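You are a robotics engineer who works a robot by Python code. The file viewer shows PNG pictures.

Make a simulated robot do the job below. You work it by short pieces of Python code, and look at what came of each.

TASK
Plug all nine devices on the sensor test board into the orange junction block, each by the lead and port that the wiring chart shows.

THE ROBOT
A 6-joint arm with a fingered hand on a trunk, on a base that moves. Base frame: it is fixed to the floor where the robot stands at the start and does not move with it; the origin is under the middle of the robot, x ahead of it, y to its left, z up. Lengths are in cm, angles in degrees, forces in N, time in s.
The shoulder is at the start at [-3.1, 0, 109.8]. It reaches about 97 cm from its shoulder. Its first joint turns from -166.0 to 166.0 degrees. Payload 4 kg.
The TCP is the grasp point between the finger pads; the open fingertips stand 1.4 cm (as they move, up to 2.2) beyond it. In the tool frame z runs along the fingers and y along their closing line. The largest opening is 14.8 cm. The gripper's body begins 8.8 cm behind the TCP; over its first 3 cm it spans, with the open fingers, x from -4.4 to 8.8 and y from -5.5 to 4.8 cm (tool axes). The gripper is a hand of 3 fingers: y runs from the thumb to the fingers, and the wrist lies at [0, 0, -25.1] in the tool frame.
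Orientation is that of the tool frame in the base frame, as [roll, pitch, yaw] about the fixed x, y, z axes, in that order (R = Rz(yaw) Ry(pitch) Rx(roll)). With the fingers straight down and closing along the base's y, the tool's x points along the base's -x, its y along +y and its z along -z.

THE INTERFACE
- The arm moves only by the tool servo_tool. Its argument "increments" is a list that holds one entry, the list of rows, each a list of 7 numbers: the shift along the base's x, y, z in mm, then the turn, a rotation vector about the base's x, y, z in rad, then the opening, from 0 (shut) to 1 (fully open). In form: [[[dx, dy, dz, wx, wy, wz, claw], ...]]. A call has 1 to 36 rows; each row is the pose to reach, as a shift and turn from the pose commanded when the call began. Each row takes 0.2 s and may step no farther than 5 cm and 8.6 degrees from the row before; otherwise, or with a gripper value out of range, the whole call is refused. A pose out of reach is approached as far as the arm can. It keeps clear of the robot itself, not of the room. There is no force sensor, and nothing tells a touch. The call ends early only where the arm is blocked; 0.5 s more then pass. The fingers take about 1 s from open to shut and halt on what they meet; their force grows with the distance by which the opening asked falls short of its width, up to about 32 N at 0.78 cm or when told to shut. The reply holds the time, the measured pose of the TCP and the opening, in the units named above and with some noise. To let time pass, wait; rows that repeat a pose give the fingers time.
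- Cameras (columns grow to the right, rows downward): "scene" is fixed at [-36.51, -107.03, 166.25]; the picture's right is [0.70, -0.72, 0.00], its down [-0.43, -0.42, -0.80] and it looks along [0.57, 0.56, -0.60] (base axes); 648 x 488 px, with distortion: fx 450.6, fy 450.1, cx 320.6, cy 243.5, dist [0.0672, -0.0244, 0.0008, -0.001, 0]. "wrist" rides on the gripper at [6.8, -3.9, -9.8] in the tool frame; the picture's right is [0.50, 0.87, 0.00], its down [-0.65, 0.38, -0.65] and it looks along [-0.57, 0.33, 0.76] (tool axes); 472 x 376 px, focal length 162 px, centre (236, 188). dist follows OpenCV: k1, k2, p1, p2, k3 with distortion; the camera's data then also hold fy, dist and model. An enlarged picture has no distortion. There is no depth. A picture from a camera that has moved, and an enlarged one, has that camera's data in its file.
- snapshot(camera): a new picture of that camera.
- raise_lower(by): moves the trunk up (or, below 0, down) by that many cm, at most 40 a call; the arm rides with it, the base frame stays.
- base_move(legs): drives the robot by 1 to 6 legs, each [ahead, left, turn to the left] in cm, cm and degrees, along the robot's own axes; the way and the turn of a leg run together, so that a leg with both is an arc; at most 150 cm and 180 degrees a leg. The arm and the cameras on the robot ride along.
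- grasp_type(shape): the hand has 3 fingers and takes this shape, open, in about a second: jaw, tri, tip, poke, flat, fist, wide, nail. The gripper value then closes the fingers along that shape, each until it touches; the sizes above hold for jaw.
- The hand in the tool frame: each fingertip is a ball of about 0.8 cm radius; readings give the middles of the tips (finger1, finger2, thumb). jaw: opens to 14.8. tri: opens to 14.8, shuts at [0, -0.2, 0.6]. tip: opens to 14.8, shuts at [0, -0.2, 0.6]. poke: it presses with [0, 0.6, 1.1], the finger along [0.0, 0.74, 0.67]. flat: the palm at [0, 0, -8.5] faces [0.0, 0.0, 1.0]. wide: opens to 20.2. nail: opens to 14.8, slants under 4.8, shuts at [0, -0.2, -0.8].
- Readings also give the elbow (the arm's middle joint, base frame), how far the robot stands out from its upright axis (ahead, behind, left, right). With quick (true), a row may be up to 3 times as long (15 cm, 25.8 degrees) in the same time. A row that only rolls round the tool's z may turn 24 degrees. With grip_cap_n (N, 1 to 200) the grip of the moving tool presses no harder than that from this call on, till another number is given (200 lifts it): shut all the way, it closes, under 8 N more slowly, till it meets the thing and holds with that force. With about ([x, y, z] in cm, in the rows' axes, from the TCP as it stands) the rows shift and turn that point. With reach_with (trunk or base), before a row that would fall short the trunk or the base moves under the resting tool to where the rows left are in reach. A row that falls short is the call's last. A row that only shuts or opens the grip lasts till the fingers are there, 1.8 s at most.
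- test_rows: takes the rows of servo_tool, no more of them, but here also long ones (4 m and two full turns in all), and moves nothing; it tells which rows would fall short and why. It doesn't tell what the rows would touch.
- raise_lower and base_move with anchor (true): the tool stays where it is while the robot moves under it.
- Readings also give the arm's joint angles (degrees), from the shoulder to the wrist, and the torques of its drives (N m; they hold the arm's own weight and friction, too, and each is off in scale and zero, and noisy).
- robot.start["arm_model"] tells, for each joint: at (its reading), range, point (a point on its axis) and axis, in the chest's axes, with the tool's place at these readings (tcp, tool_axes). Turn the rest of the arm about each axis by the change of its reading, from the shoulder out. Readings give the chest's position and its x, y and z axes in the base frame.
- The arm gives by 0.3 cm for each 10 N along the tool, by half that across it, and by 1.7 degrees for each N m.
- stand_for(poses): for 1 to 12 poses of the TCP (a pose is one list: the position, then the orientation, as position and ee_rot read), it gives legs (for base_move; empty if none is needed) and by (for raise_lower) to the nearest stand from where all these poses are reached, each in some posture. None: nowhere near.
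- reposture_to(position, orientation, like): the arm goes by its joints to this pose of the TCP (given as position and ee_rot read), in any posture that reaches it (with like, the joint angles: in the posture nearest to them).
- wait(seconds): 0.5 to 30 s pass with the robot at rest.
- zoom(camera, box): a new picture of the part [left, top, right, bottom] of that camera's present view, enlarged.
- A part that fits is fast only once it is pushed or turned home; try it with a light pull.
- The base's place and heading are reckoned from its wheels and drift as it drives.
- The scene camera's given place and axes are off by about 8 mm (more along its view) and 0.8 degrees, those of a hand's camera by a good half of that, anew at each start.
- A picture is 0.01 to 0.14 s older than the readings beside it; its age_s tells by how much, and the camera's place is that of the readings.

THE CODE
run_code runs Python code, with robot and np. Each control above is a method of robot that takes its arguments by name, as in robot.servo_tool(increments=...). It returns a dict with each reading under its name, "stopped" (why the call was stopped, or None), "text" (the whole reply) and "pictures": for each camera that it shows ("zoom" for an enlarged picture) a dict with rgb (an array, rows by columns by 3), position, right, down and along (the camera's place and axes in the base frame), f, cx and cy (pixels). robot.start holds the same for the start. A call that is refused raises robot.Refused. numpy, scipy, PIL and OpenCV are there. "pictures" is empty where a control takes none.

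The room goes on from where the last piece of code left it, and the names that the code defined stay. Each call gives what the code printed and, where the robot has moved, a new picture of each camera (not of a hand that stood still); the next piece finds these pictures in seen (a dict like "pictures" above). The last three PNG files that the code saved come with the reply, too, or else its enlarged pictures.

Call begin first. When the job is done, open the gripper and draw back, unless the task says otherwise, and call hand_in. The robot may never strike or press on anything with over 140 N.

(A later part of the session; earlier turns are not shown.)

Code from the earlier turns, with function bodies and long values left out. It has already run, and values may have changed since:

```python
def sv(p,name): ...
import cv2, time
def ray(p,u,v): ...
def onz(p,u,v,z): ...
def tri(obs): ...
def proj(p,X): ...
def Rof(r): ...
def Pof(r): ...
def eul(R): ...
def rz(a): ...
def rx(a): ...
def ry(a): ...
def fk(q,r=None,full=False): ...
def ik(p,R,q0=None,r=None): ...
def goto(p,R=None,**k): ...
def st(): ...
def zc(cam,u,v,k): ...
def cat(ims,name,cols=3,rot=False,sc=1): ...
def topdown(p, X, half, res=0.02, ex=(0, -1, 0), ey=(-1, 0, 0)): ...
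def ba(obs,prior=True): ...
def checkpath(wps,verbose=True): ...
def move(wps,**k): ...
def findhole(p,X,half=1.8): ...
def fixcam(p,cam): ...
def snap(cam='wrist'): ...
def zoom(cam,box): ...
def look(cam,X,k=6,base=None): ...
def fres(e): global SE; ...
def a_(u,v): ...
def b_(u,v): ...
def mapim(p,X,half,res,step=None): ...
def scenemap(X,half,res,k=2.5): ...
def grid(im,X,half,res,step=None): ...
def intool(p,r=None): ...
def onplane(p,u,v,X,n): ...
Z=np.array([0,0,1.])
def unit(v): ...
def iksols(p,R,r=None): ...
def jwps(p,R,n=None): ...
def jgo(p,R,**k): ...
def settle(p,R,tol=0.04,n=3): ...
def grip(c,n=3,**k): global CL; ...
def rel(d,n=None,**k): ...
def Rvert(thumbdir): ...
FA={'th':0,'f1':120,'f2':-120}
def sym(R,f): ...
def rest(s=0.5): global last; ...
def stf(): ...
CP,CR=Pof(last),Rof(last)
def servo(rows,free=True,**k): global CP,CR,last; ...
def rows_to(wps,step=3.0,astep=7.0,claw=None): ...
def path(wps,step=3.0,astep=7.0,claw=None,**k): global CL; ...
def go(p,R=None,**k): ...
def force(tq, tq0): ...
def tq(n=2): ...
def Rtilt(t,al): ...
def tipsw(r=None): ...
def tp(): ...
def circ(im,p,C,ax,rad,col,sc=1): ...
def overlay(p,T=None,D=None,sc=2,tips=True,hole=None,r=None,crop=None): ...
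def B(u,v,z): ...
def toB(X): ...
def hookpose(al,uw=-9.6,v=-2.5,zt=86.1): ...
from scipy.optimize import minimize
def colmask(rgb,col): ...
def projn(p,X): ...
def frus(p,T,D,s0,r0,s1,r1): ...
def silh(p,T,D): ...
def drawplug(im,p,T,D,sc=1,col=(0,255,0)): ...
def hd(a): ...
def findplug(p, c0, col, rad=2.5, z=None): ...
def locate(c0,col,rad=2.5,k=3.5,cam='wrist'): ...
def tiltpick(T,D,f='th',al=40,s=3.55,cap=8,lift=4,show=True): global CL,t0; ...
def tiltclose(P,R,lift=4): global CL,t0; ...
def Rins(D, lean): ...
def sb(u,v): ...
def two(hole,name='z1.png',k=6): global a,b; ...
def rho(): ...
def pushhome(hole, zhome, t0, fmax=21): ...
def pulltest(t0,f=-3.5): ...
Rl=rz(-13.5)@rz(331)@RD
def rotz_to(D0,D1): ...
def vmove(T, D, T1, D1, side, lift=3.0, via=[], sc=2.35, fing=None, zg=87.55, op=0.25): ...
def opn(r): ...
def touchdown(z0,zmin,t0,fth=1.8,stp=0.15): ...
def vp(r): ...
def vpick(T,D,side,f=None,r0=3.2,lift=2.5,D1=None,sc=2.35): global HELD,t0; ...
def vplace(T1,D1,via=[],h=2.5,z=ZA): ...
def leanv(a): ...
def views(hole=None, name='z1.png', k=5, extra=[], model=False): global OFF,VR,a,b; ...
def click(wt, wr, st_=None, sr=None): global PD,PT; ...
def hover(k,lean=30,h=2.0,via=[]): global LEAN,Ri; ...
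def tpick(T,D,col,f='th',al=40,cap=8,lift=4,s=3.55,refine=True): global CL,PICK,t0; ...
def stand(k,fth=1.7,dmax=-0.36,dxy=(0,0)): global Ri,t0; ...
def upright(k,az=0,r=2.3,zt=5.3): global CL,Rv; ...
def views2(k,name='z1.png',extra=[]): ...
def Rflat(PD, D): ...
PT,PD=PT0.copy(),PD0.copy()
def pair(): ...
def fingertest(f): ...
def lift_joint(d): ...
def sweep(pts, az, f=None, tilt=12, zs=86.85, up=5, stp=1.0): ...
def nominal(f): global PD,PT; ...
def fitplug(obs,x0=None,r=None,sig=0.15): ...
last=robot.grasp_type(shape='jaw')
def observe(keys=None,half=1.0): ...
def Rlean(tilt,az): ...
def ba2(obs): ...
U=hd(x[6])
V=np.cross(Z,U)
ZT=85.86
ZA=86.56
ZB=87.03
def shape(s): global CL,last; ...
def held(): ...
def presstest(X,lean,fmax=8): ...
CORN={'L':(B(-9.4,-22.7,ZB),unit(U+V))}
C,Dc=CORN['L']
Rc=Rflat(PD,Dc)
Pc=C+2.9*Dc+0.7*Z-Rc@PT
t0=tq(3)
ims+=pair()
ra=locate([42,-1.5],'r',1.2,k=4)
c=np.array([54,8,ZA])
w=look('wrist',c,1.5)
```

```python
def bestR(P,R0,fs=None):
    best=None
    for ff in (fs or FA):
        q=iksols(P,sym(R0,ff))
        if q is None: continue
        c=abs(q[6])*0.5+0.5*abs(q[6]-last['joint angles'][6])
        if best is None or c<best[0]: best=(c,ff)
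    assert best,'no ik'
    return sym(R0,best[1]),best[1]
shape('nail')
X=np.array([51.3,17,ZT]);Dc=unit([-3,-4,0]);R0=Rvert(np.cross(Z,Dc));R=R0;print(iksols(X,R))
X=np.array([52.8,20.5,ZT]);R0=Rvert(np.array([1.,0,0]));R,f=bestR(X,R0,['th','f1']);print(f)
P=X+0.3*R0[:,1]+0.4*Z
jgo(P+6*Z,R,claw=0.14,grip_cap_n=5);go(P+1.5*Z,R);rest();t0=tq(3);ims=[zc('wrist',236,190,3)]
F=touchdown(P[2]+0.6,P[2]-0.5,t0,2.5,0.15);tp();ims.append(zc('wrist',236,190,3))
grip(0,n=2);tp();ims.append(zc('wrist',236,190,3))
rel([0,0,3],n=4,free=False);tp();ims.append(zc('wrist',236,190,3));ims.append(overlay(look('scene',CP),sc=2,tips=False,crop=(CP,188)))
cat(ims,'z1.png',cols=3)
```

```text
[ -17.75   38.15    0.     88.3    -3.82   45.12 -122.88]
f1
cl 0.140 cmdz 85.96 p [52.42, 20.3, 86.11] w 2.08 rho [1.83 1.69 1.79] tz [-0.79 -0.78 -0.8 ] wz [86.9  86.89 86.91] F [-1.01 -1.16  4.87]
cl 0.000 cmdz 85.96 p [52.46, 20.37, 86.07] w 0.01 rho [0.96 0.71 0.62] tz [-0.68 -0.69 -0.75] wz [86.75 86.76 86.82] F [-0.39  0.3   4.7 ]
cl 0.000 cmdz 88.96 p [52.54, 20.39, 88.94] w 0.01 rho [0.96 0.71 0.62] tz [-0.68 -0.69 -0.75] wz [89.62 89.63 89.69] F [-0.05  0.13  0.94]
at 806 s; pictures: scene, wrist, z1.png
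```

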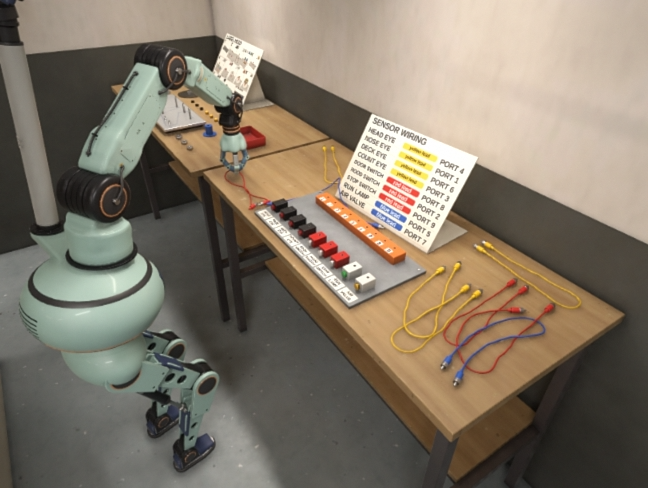

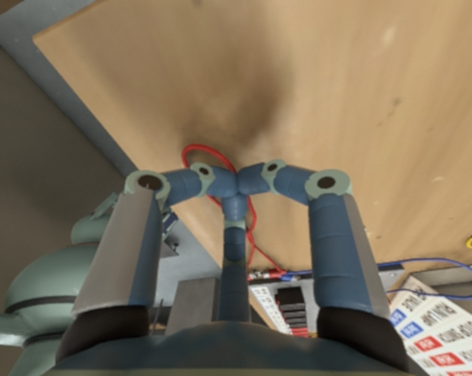

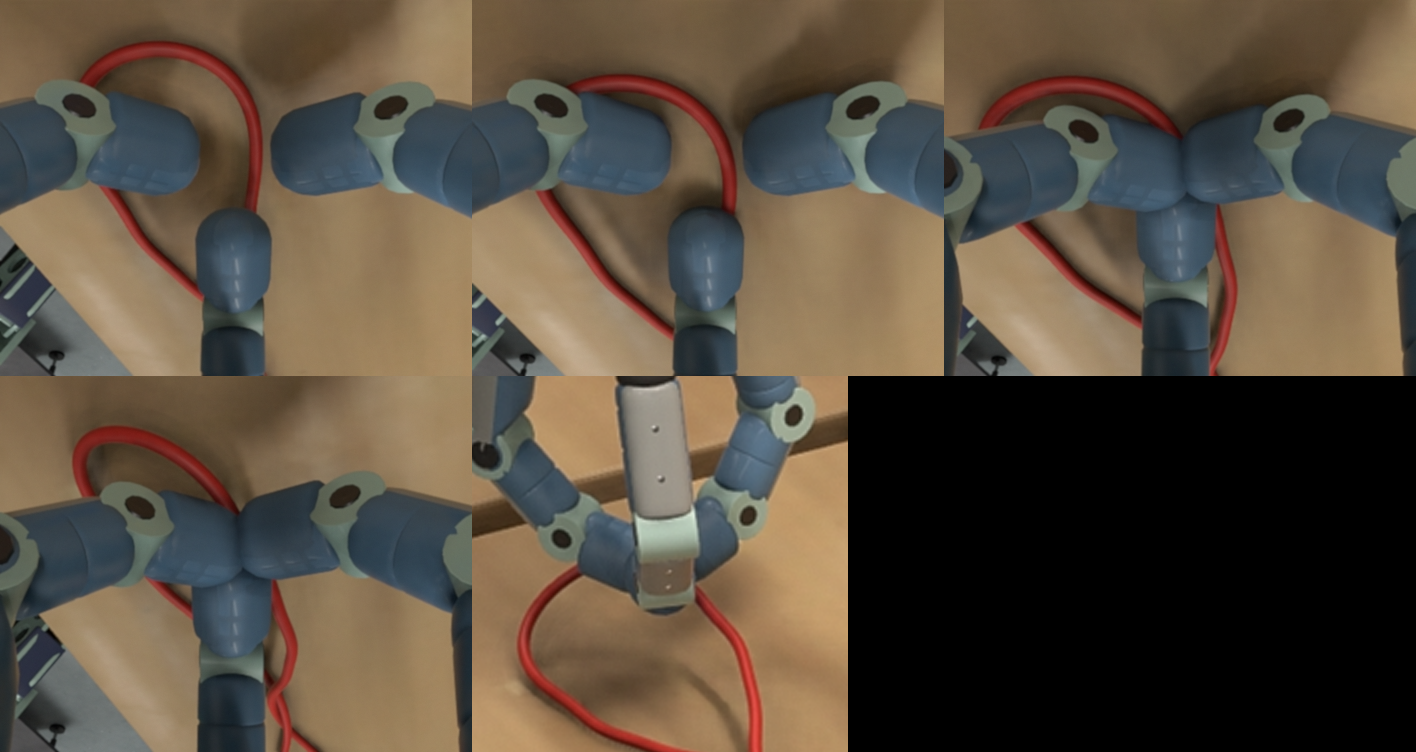

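```python
grip(0,n=1,grip_cap_n=8)
for p in ([54,16,98],[53,10,110],[52,7,120]):
    jgo(p,CR,step=2.5);print(rho())
rest(2)
cat([look('scene',CP-17*Z,2.5),snap()],'z1.png')
```

```text
[0.96 0.71 0.62]
[0.96 0.71 0.62]
[0.96 0.71 0.62]
at 815 s; pictures: scene, wrist, z1.png
```

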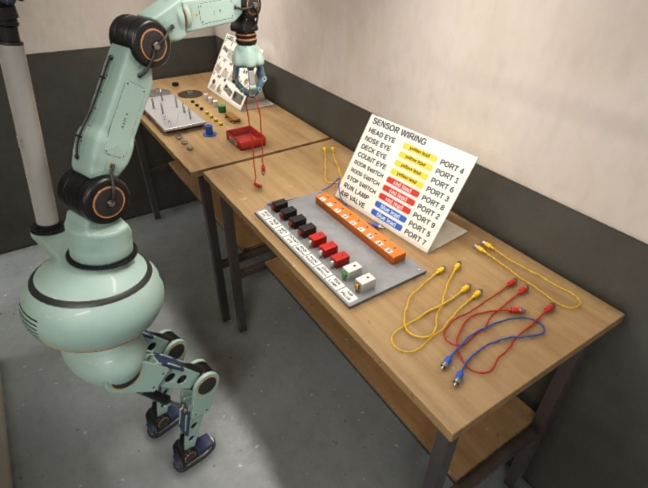

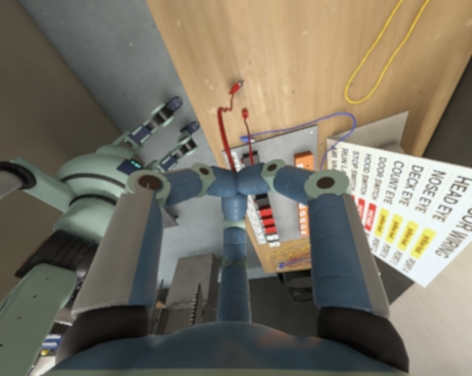

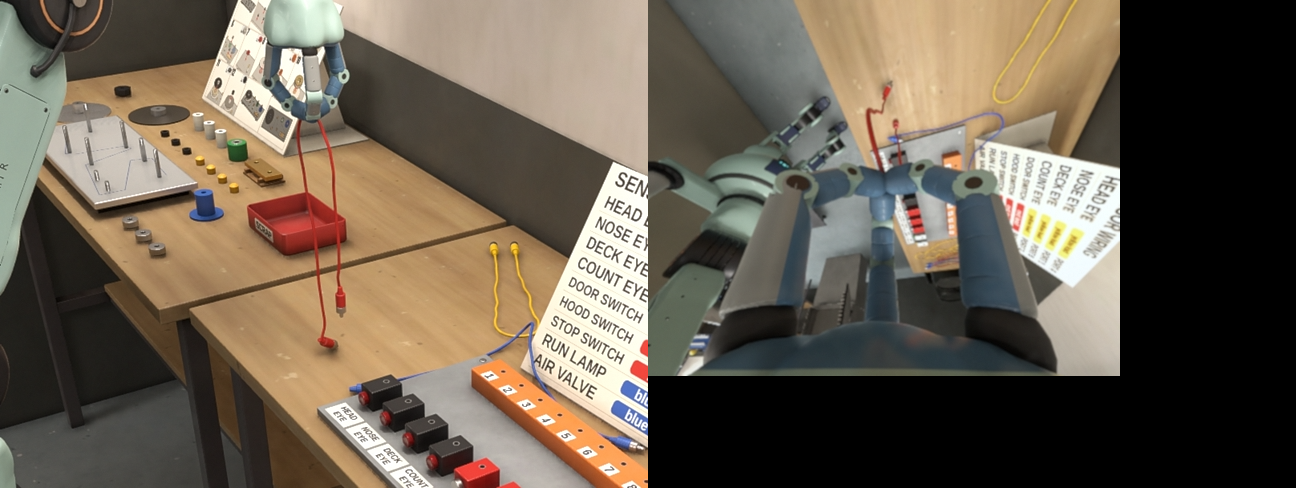

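```python
b=look('scene',CP-27*Z,6);a=look('wrist',CP-27*Z+[0,-1,0],5)
cat([a,b],'z1.png');st()
```

```text
t 813.5 p [52.09, 7.14, 119.93] rot [-179.9, -0.2, 30.0] w 0.01 q [-8.1, 19.4, 0.0, 61.3, -1.1, 90.5, 68.0] base [-0.04, 0.28, -0.2]
at 820 s; pictures: z1.png
```

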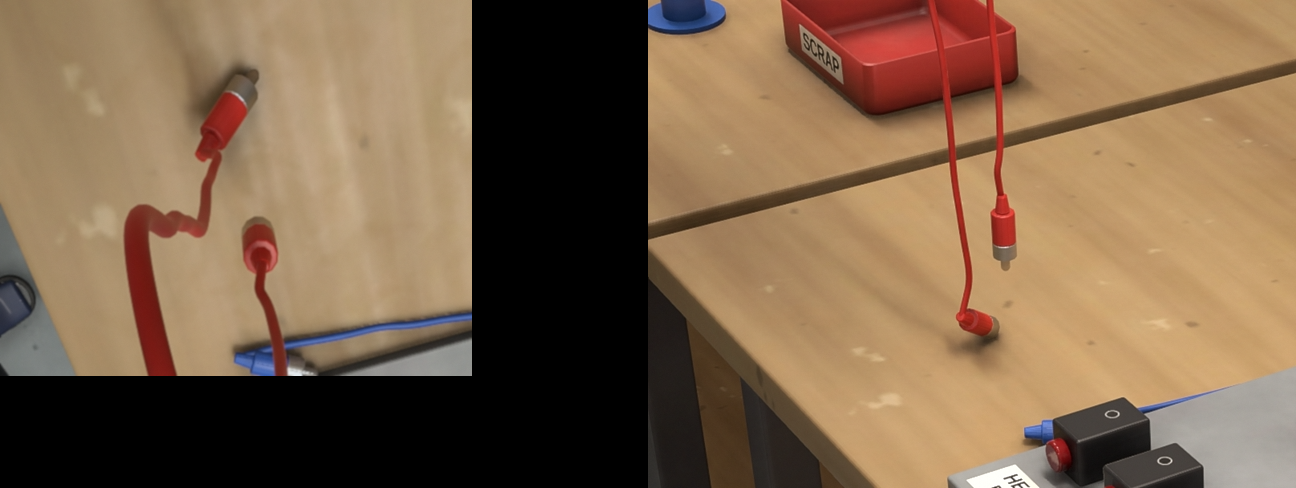

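```python
go(CP+4*Z);jgo(np.r_[B(-23,-27.5,0)[:2],124],CR,step=1.5);rest(3)
b=look('scene',CP-33*Z,6);a=look('wrist',CP-33*Z,5)
cat([a,b],'z1.png');st();print(toB(CP))
```

```text
t 829.8 p [39.07, 10.17, 123.92] rot [-179.9, -0.2, 30.0] w 0.01 q [-16.0, -0.9, 0.0, 84.3, -2.3, 88.1, 75.9] base [-0.04, 0.28, -0.2]
[-22.92 -27.55 123.97]
at 832 s; pictures: scene, wrist, z1.png
```

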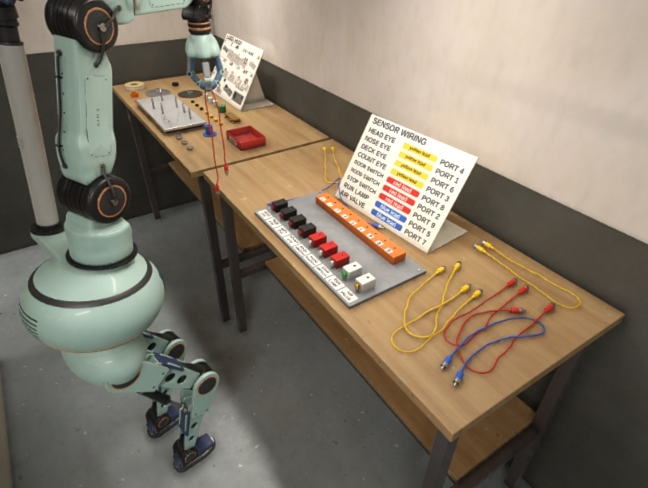

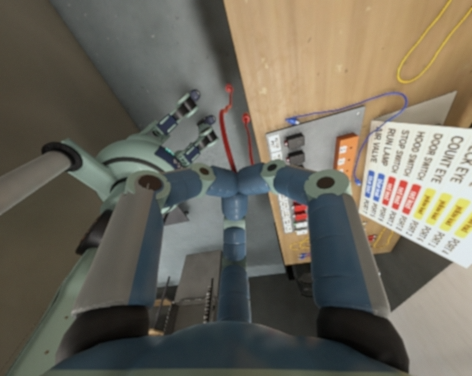

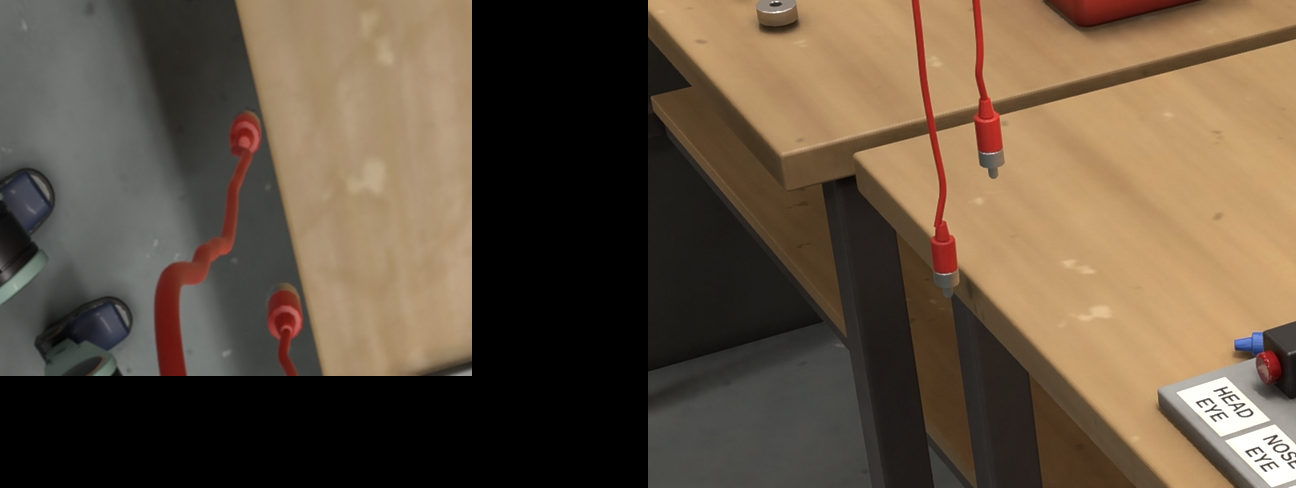

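```python
E1,e1=tri([(a,245,143),(b,942-648,224)]);E2,e2=tri([(a,287,329),(b,986-648,99)]);print(toB(E1),e1,toB(E2),e2)
VE=-25.95
print(toB(onz(a,236,5,ZT)),toB(onz(a,322,372,ZT)))
L=CP[2]-E1[2];Rq=CR.copy();u0=toB(CP)[0]
go(CP+(VE-1.3-toB(E1)[1])*V,step=1);rest(1);go(CP-(E1[2]-(ZT-1.8))*Z,step=1);rest(1)
R_=L-1.8;ims=[look('scene',B(u0,VE,ZT),5)]
go(CP+4*V+0.3*Z,step=1);rest(1);ims.append(look('scene',B(u0,VE,ZT),5))
R_=L-2.2
move([(B(u0,VE+R_*np.sin(t),ZT+R_*np.cos(t)),Rq) for t in np.radians([20,35,50,65])],step=1.5);rest(1);ims.append(look('scene',B(u0,VE+8,ZT),3.5))
cat(ims,'z1.png')
```

```text
[-24.83 -27.47  91.43] [0.87, 0.87] [-19.6  -26.66 101.13] [0.19, 0.19]
[-29.03 -25.74  85.86] [-11.45 -25.69  85.86]
at 852 s; pictures: scene, wrist, z1.png
```

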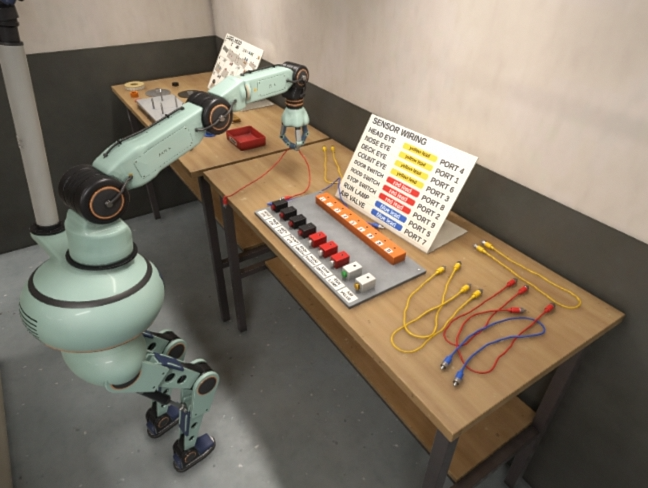

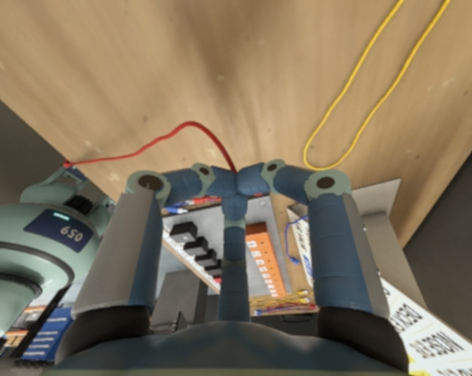

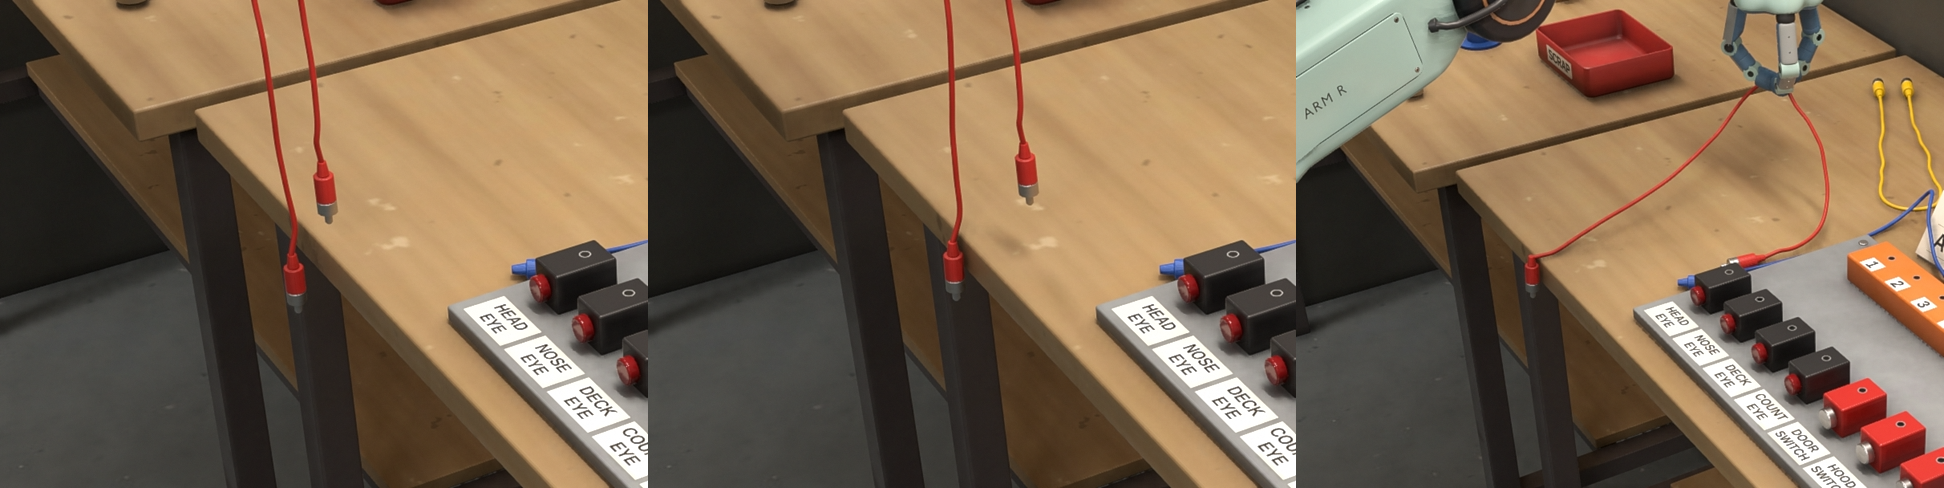

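```python
VE=-25.75
move([(B(u0,2.5,93),Rq),(B(u0,2.8,87.2),Rq)],step=1.2);rest(1);ims=[overlay(look('scene',B(u0-1,VE,ZT-1),6),sc=2,tips=False,crop=(B(u0-1,VE,ZT-1),250))]
for i in range(2):
    go(CP-1.5*V,step=0.7);rest(1);ims.append(overlay(look('scene',B(u0-1,VE,ZT-1),6),sc=2,tips=False,crop=(B(u0-1,VE,ZT-1),250)))
cat(ims,'z1.png')
```

```text
at 859 s; pictures: scene, wrist, z1.png
```

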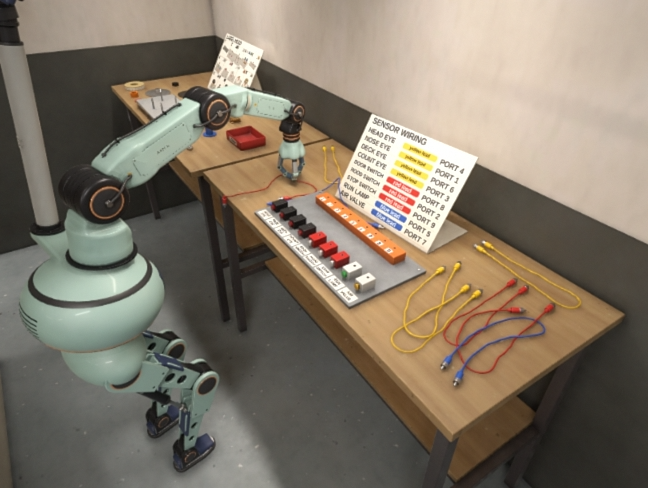

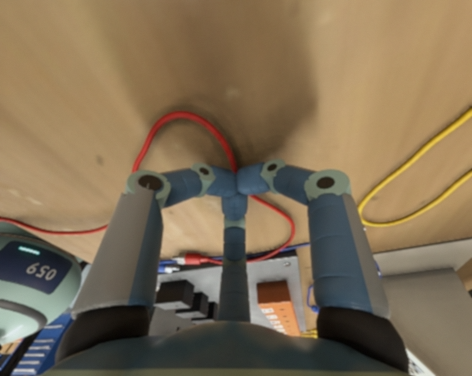

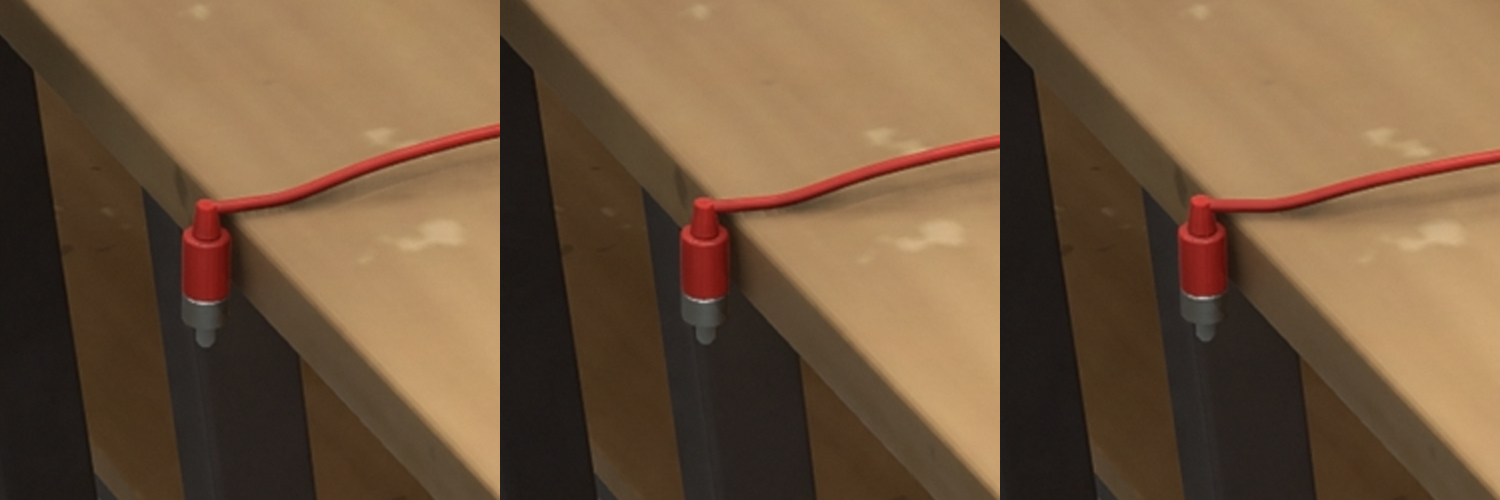

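```python
def findcable(p,c0,col,rad=2.0,z=None,win=1.6):
    z=ZT+0.2 if z is None else z;q=dict(p);q['rgb']=colmask(p['rgb'],col)
    im,P=topdown(q,[c0[0],c0[1],z],rad+win+0.5,0.04);pts=P[im>0.5]
    if len(pts)<20: return None
    c=pts[np.argmin(np.linalg.norm(pts[:,:2]-np.array(c0[:2]),axis=1))]
    for i in range(3):
        nb=pts[np.linalg.norm(pts-c,axis=1)<win];m=nb.mean(0);w,v=np.linalg.eigh(np.cov((nb-m).T));d=v[:,2];c=m+d*((c-m)@d)
    return c,unit(np.r_[d[:2],0]),float(np.sqrt(w[1]))
def camabove(X,h=20,R=None):
    # TCP place that puts the hand camera nearly above X
    R=Rl if R is None else R;c=R@np.array([7.0,-4.1,-9.5]);return np.r_[X[:2],ZT+h]-c*[0.75,0.75,1]
def npinch(X,Dc,side=1,fs=('th','f1','f2'),op=0.14,cap=8,dy=0):
    global t0
    shape('nail');R0=Rvert(side*np.cross(Z,Dc));best=None
    for ff in fs:
        q=iksols(np.r_[X[:2],ZT],sym(R0,ff))
        if q is None or abs(q[6]-dy)>165: continue
        c=max(abs(q[6]),abs(q[6]-dy))*0.5+0.5*abs(q[6]-last['joint angles'][6])
        if best is None or c<best[0]: best=(c,ff)
    assert best,'no ik'
    R=sym(R0,best[1]);P=X+0.3*R0[:,1];P[2]=X[2]+0.05
    jgo(P+6*Z,R,claw=op,grip_cap_n=cap);go(P+1.5*Z,R);rest();t0=tq(2)
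    F=touchdown(P[2]+0.15,P[2]-0.45,t0,2.0,0.15);z=Pof(last)[2]
    grip(0,n=2);print('npinch',best[1],'z %.2f F %.1f'%(z,F[2]),rho(),last['grip_width'])
go(CP-0.8*Z,step=0.5);grip(0.15,n=3);go(CP+6*Z);shape('jaw')
X=B(u0-1,VE+4,ZT);jgo(camabove(X),Rl,claw=1);rest()
w=look('wrist',X,2.5);c,d,s_=findcable(w,X,'r');print(toB(c),d,s_)
im=mapim(w,np.r_[X[:2],ZT+.2],7.9,0.03);cat([im],'z1.png')
```

```text
[-24.14 -21.75  86.06] [-0.96  0.27  0.  ] 0.11858531005506555
at 869 s; pictures: scene, wrist, z1.png
```

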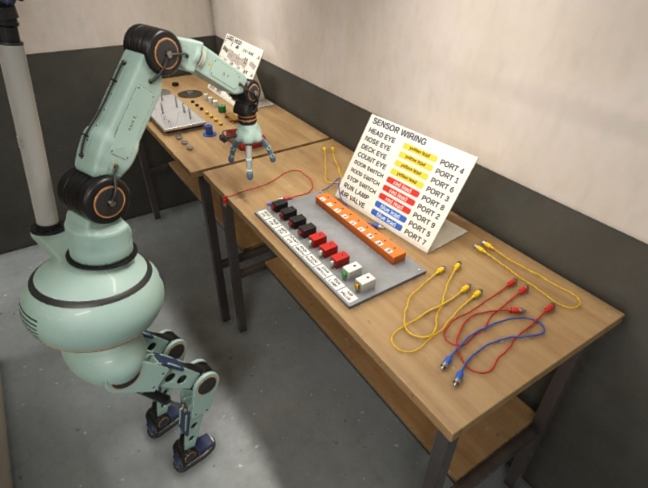

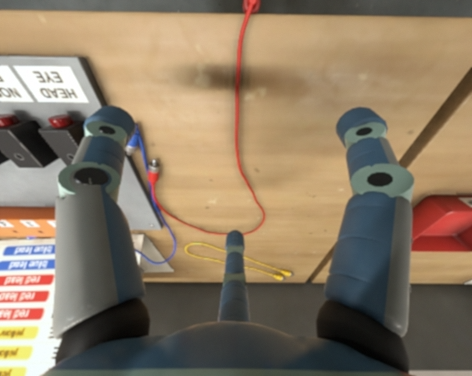

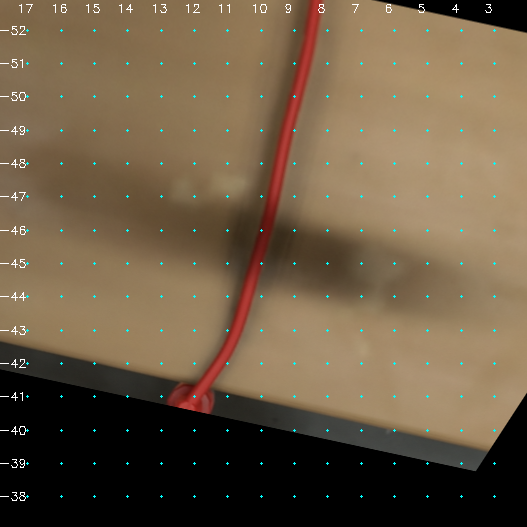

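```python
npinch(c,d,side=1)
go(CP+0.35*Z,step=0.4,free=False);go(CP-2.7*V,step=0.6,free=False);rest(1)
Xh=B(-25,VE-3,ZT-2)
ims=[overlay(look('scene',Xh,6),sc=2,tips=False,crop=(Xh,250))]
go(CP-0.25*Z,free=False);grip(0.15,n=3);go(CP+4*Z,step=1.5);rest(1.5)
ims.append(overlay(look('scene',Xh,6),sc=2,tips=False,crop=(Xh,250)))
shape('jaw');R=Rvert(-V);jgo(B(-25,VE-7,92),R,claw=0.5);rest()
a=look('wrist',Xh,4);b=look('scene',Xh,6)
cat(ims+[a],'z1.png')
```

```text
npinch th z 86.08 F 2.7 [1.13 1.3  0.97] 0.38
at 894 s; pictures: scene, wrist, z1.png
```

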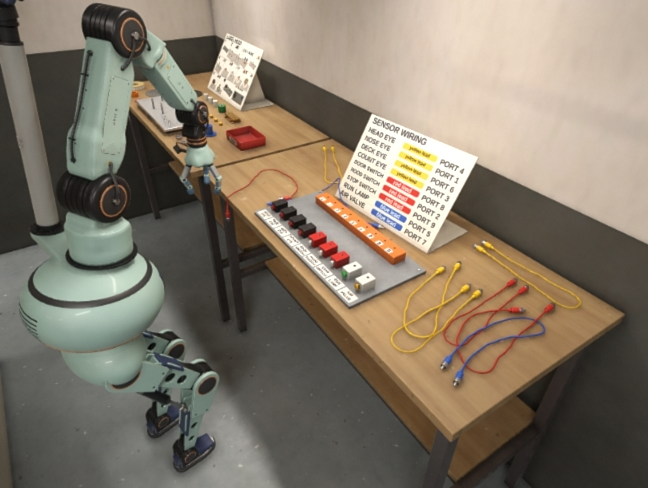

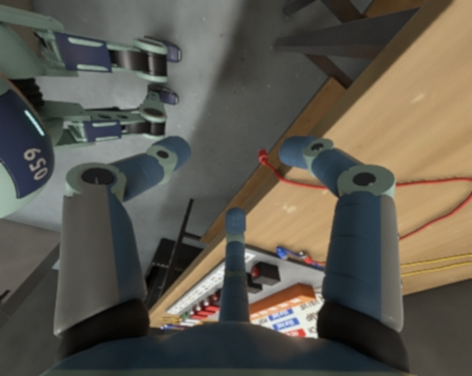

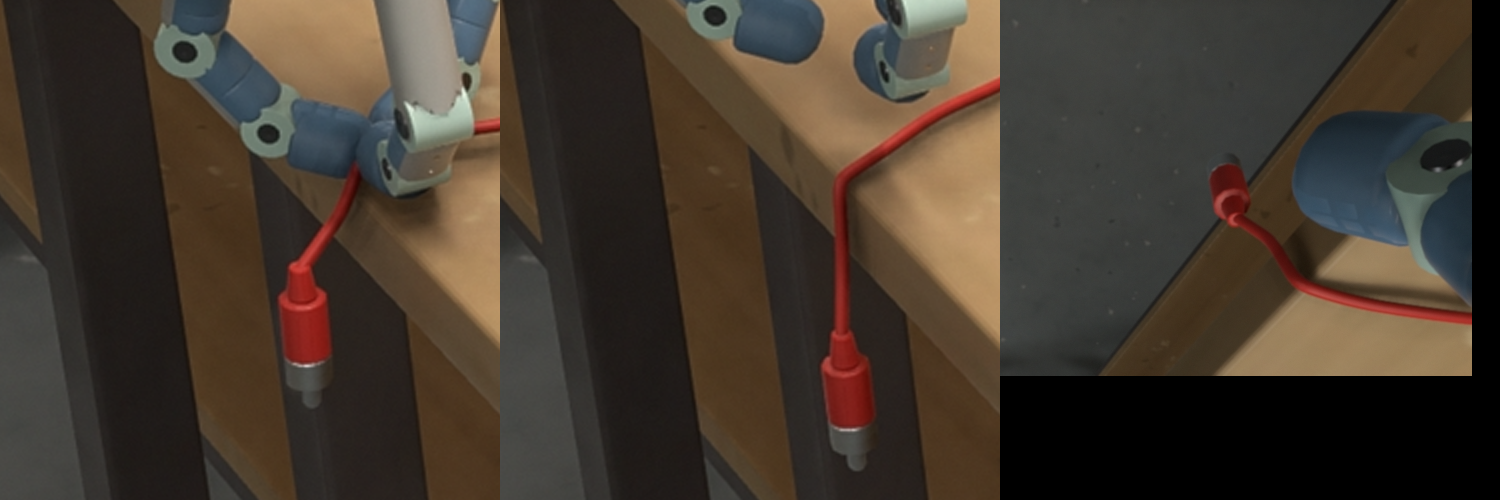

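```python
def fithang(pics,col,T0,span=(2.5,1.5,3.5),D=None):
    D=-Z if D is None else D;Ls=[colmask(p['rgb'],col) for p in pics]
    # coarse: blurred colour score at body points, over a grid
    g=np.stack(np.meshgrid(*[np.arange(-s,s+.01,0.25) for s in span],indexing='ij'),-1).reshape(-1,3);X=T0+g@np.array([U,V,Z])
    sc=np.zeros(len(X))
    for p,L in zip(pics,Ls):
        r=0.55*p['f']/((T0-p['position'])@p['along']);n=int(r)+1;K=(np.hypot(*np.mgrid[-n:n+1,-n:n+1])<=r).astype(np.float32);Lb=cv2.filter2D(L,-1,K/K.sum())
        for s,wt in((2.3,1),(2.8,1),(3.3,1),(4.2,0.7),(0.8,-0.3)):
            uv=np.round(projn(p,X-s*D)).astype(int);ok=(uv[:,0]>=0)&(uv[:,1]>=0)&(uv[:,0]<L.shape[1])&(uv[:,1]<L.shape[0])
            sc[ok]+=wt*Lb[uv[ok,1],uv[ok,0]]
    x=X[sc.argmax()]
    def f(x): return -sum((silh(p,x,D)*(L-0.5)).sum()/255/(p['f']/((T0-p['position'])@p['along']))**2 for p,L in zip(pics,Ls))
    for it in range(2): x=minimize(f,x,method='Nelder-Mead',options=dict(initial_simplex=np.r_[[x],x+np.eye(3)*0.2],xatol=0.005,fatol=1e-4)).x
    fits=[float((silh(p,x,D)*L).sum()/max(silh(p,x,D).sum(),1)) for p,L in zip(pics,Ls)]
    print('hanging tip',toB(x),'fit',np.round(fits,2))
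    return x,fits,[drawplug(p['rgb'].copy(),p,x,D) for p in pics]
T,fits,ims=fithang([a,b],'r',B(-24.5,VE-1.5,ZT-9))
R=sym(Rlean(35,0),'th');Pq=T+4*Z-6*V+2*Z;print(iksols(Pq,R),iksols(T+4*Z,R),iksols(T+4*Z,sym(R,'f1')))
for az in (-30,30):print(az,iksols(T+4*Z,Rlean(35,az)),iksols(T+4*Z,sym(Rlean(35,az),'f1')))
cat(ims,'z1.png')
```

```text
hanging tip [-23.08 -27.01  76.86] fit [0.91 0.96]
None None [ -24.62   32.12    0.    138.33 -137.59   36.24   53.54]
-30 [-31.38  34.95   0.   127.26 -91.87  37.99 161.87] [-31.37  34.94   0.   127.24 -91.83  37.99  41.82]
30 None None
at 894 s; pictures: z1.png
```

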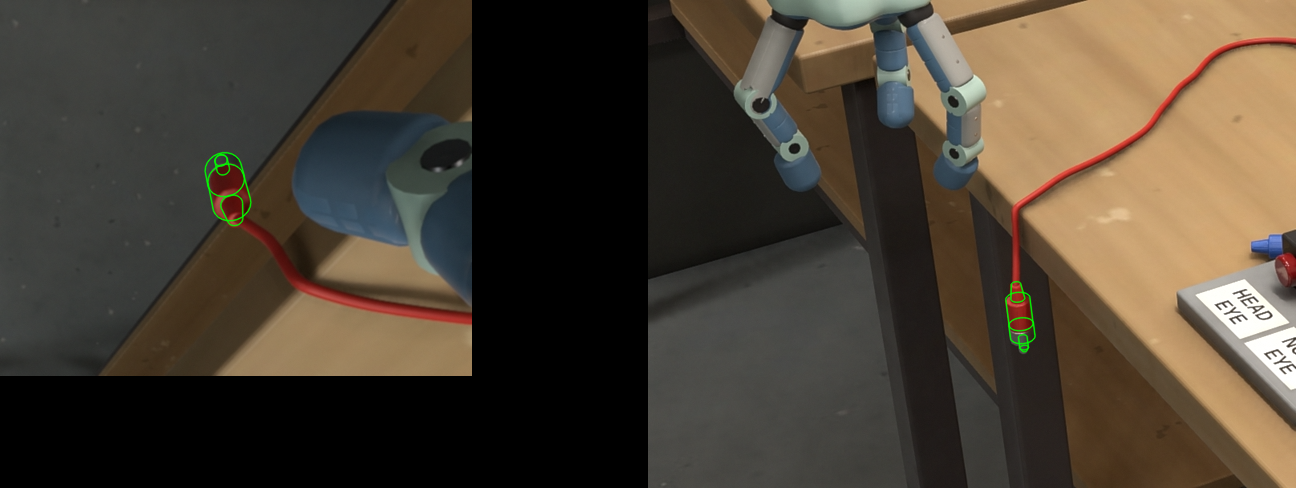

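```python
X=B(u0-0.5,VE+6.5,ZT);jgo(CP+5*Z,CR);jgo(camabove(X-3*V),Rl,claw=1);rest()
w=look('wrist',X,2.5);c,d,s_=findcable(w,X,'r',z=ZT+0.7);print(toB(c),d,s_);c[2]=ZT+0.2
npinch(c,d,side=1)
go(CP+0.35*Z,step=0.4,free=False);go(CP-4.5*V,step=0.6,free=False);rest(1)
go(CP-0.25*Z,free=False);grip(0.2,n=3);go(CP+5*Z,step=1.5);rest(2)
shape('jaw');R=sym(Rvert(-V),'f1');jgo(B(-23.5,VE-8,90),R,claw=0.5);rest()
Xh=B(-23.5,VE-1.2,ZT-13)
a=look('wrist',Xh+2*Z,4);b=look('scene',Xh+2*Z,6)
T,fits,ims=fithang([a,b],'r',Xh,span=(2.5,1.5,5));cat(ims,'z1.png')
```

```text
[-26.   -20.4   86.56] [-0.99 -0.14  0.  ] 0.11927163146510736
npinch f2 z 86.02 F 2.1 [1.06 1.08 1.03] 0.39
hanging tip [-24.52 -26.23  72.42] fit [0.85 0.94]
at 925 s; pictures: scene, wrist, z1.png
```

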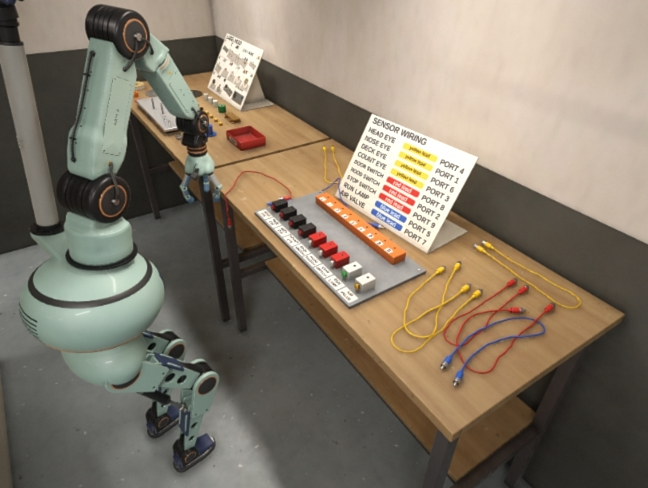

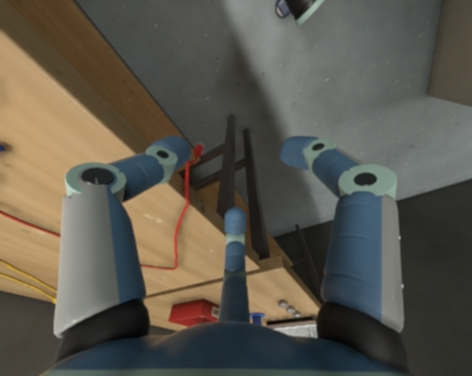

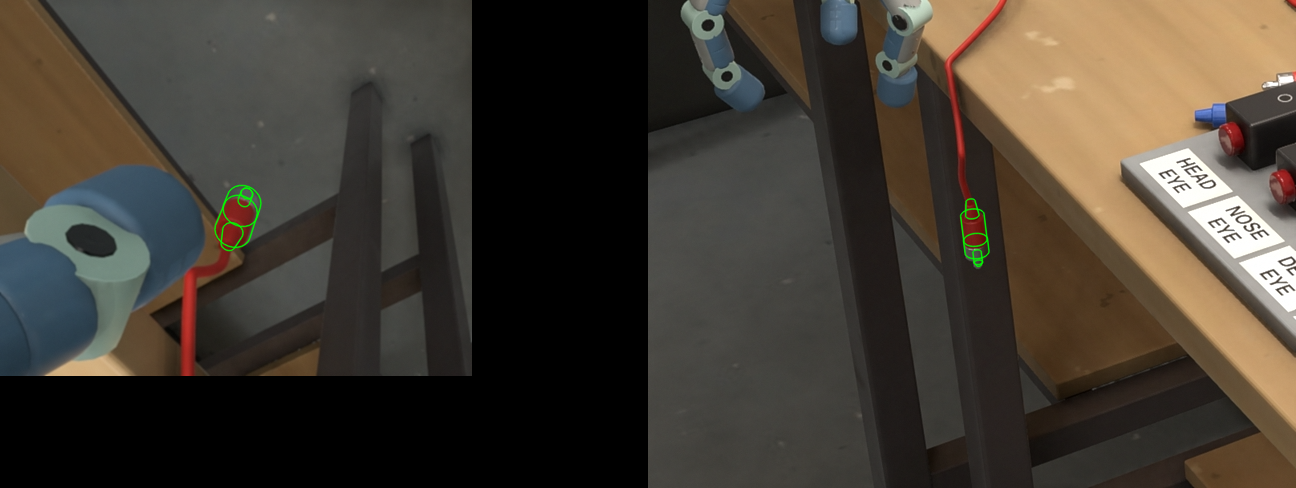

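```python
import inspect
a=snap('scene');b=snap('wrist')
sv(a['rgb'],'s.png') if False else None
import cv2
from PIL import Image
Image.fromarray(a['rgb']).resize((1296,976),Image.LANCZOS).save('s.png')
Image.fromarray(b['rgb']).resize((944,752),Image.LANCZOS).save('w.png')
st()
```

```text
t 924.9 p [33.26, 12.13, 90.0] rot [179.7, -0.1, -162.9] w 7.41 q [-18.9, 13.7, 0.0, 127.6, -5.3, 30.6, -83.8] base [-0.04, 0.28, -0.2]
at 925 s; pictures: s.png, w.png
```

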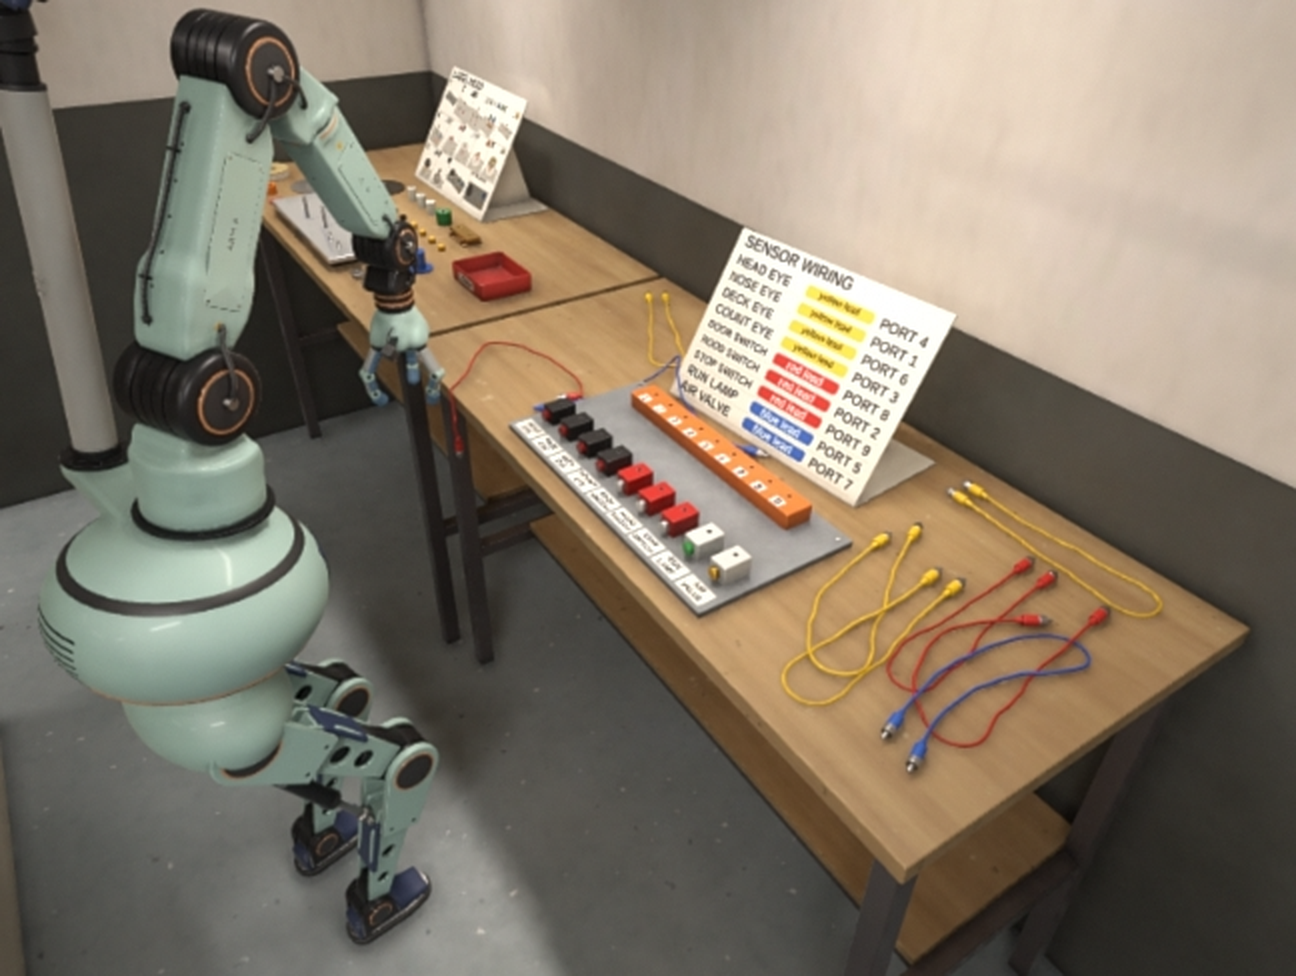

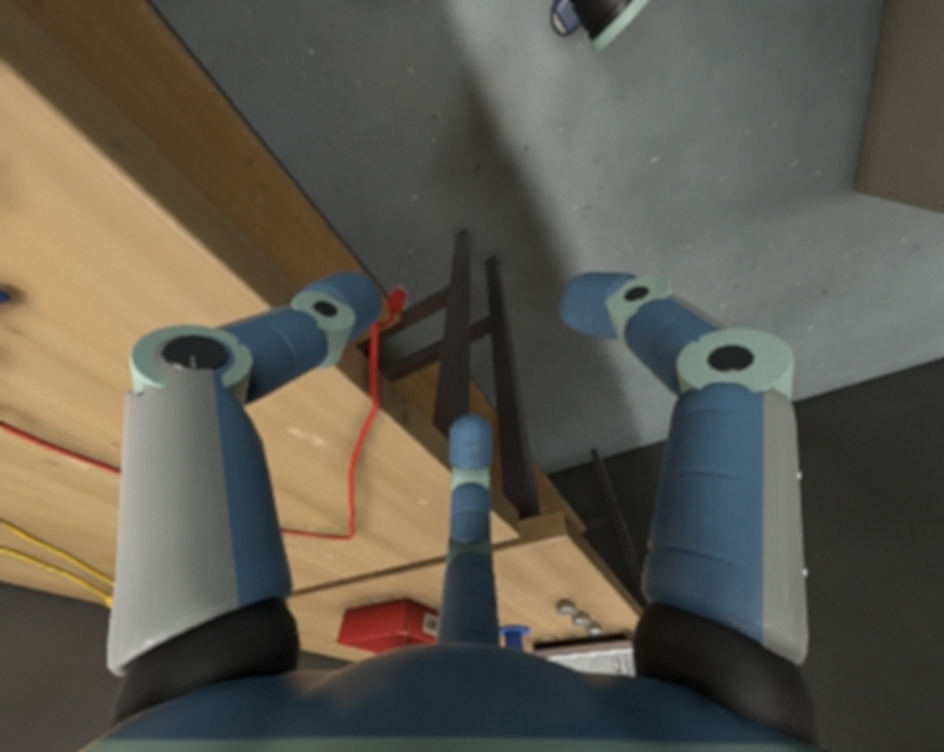

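```python
def hpose(T,tilt=28,az=0,f='f1',s=3.0,gz=0.7,back=0):
    R=sym(Rlean(tilt,az),f);return T+s*Z-back*V-R@np.array([0,0,gz]),R
P,R=hpose(T,back=6)
print(iksols(P,R),iksols(*hpose(T)),toB(P))
jgo(np.r_[P[:2],84]-2*V,R,claw=opn(3.0),grip_cap_n=8);go(P,R);rest(1);st()
w=look('wrist',T+2.5*Z,3);s=look('scene',T+2.5*Z,6)
T1,fits,ims=fithang([w,s],'r',T,span=(1.5,1.5,1.5))
cat(ims,'z1.png')
```

```text
[ -29.52   38.39    0.    138.73 -137.79   34.54   60.07] [ -23.19   38.65    0.    130.91 -136.59   28.49   51.28] [-24.52 -32.56  76.04]
t 929.4 p [34.76, 12.93, 75.85] rot [-165.0, 23.9, -159.8] w 4.4 q [-29.4, 38.8, 0.0, 138.5, -137.6, 34.7, 59.9] base [-0.04, 0.28, -0.2]
hanging tip [-24.69 -26.18  72.3 ] fit [0.55 0.96]
at 929 s; pictures: scene, wrist, z1.png
```

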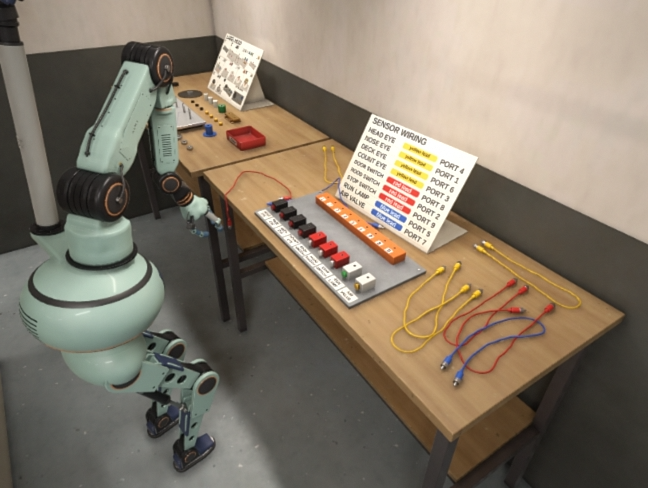

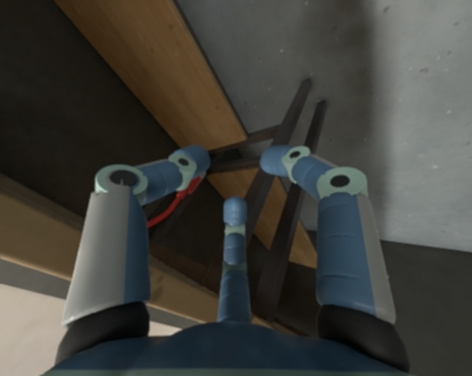

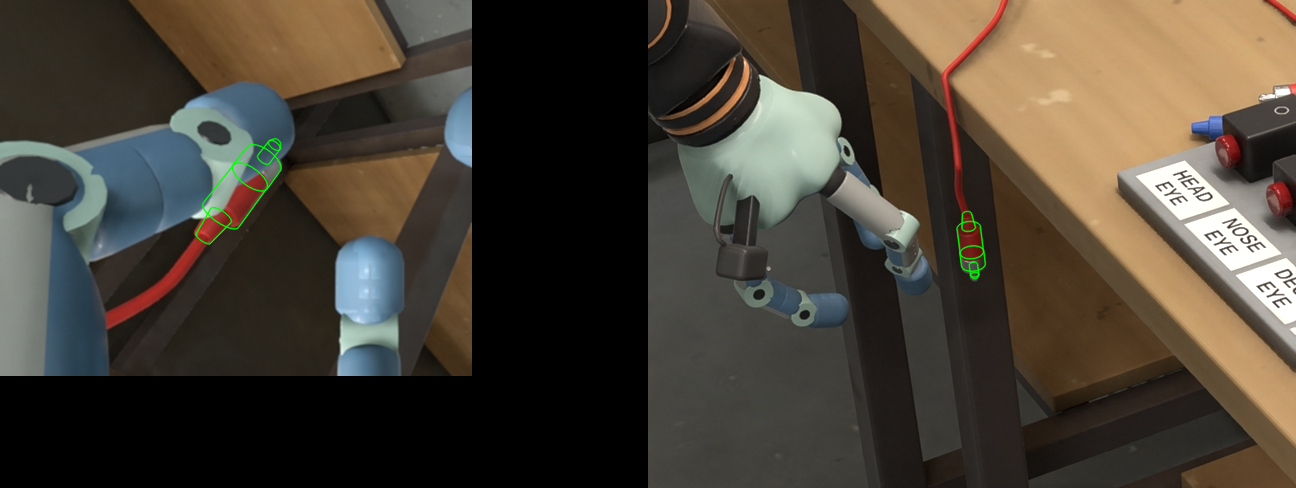

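```python
T=T1;t0=tq(2)
P,R=hpose(T,back=2);go(P,R,step=1.5)
P,R=hpose(T);go(P,R,step=0.7);rest(0.5);print(force(tq(2),t0))
w=look('wrist',T+2.5*Z,4);s=look('scene',T+2.5*Z,6)
T1,fits,ims=fithang([w,s],'r',T,span=(0.5,0.5,0.5))
cat(ims,'z1.png');st()
```

```text
[-0.74 -1.28 -0.97]
hanging tip [-24.7  -26.2   72.35] fit [0.96 0.9 ]
t 932.9 p [40.38, 11.73, 76.08] rot [-165.1, 24.3, -159.7] w 4.4 q [-23.3, 38.9, 0.0, 130.8, -136.9, 28.9, 51.9] base [-0.04, 0.28, -0.2]
at 933 s; pictures: scene, wrist, z1.png
```

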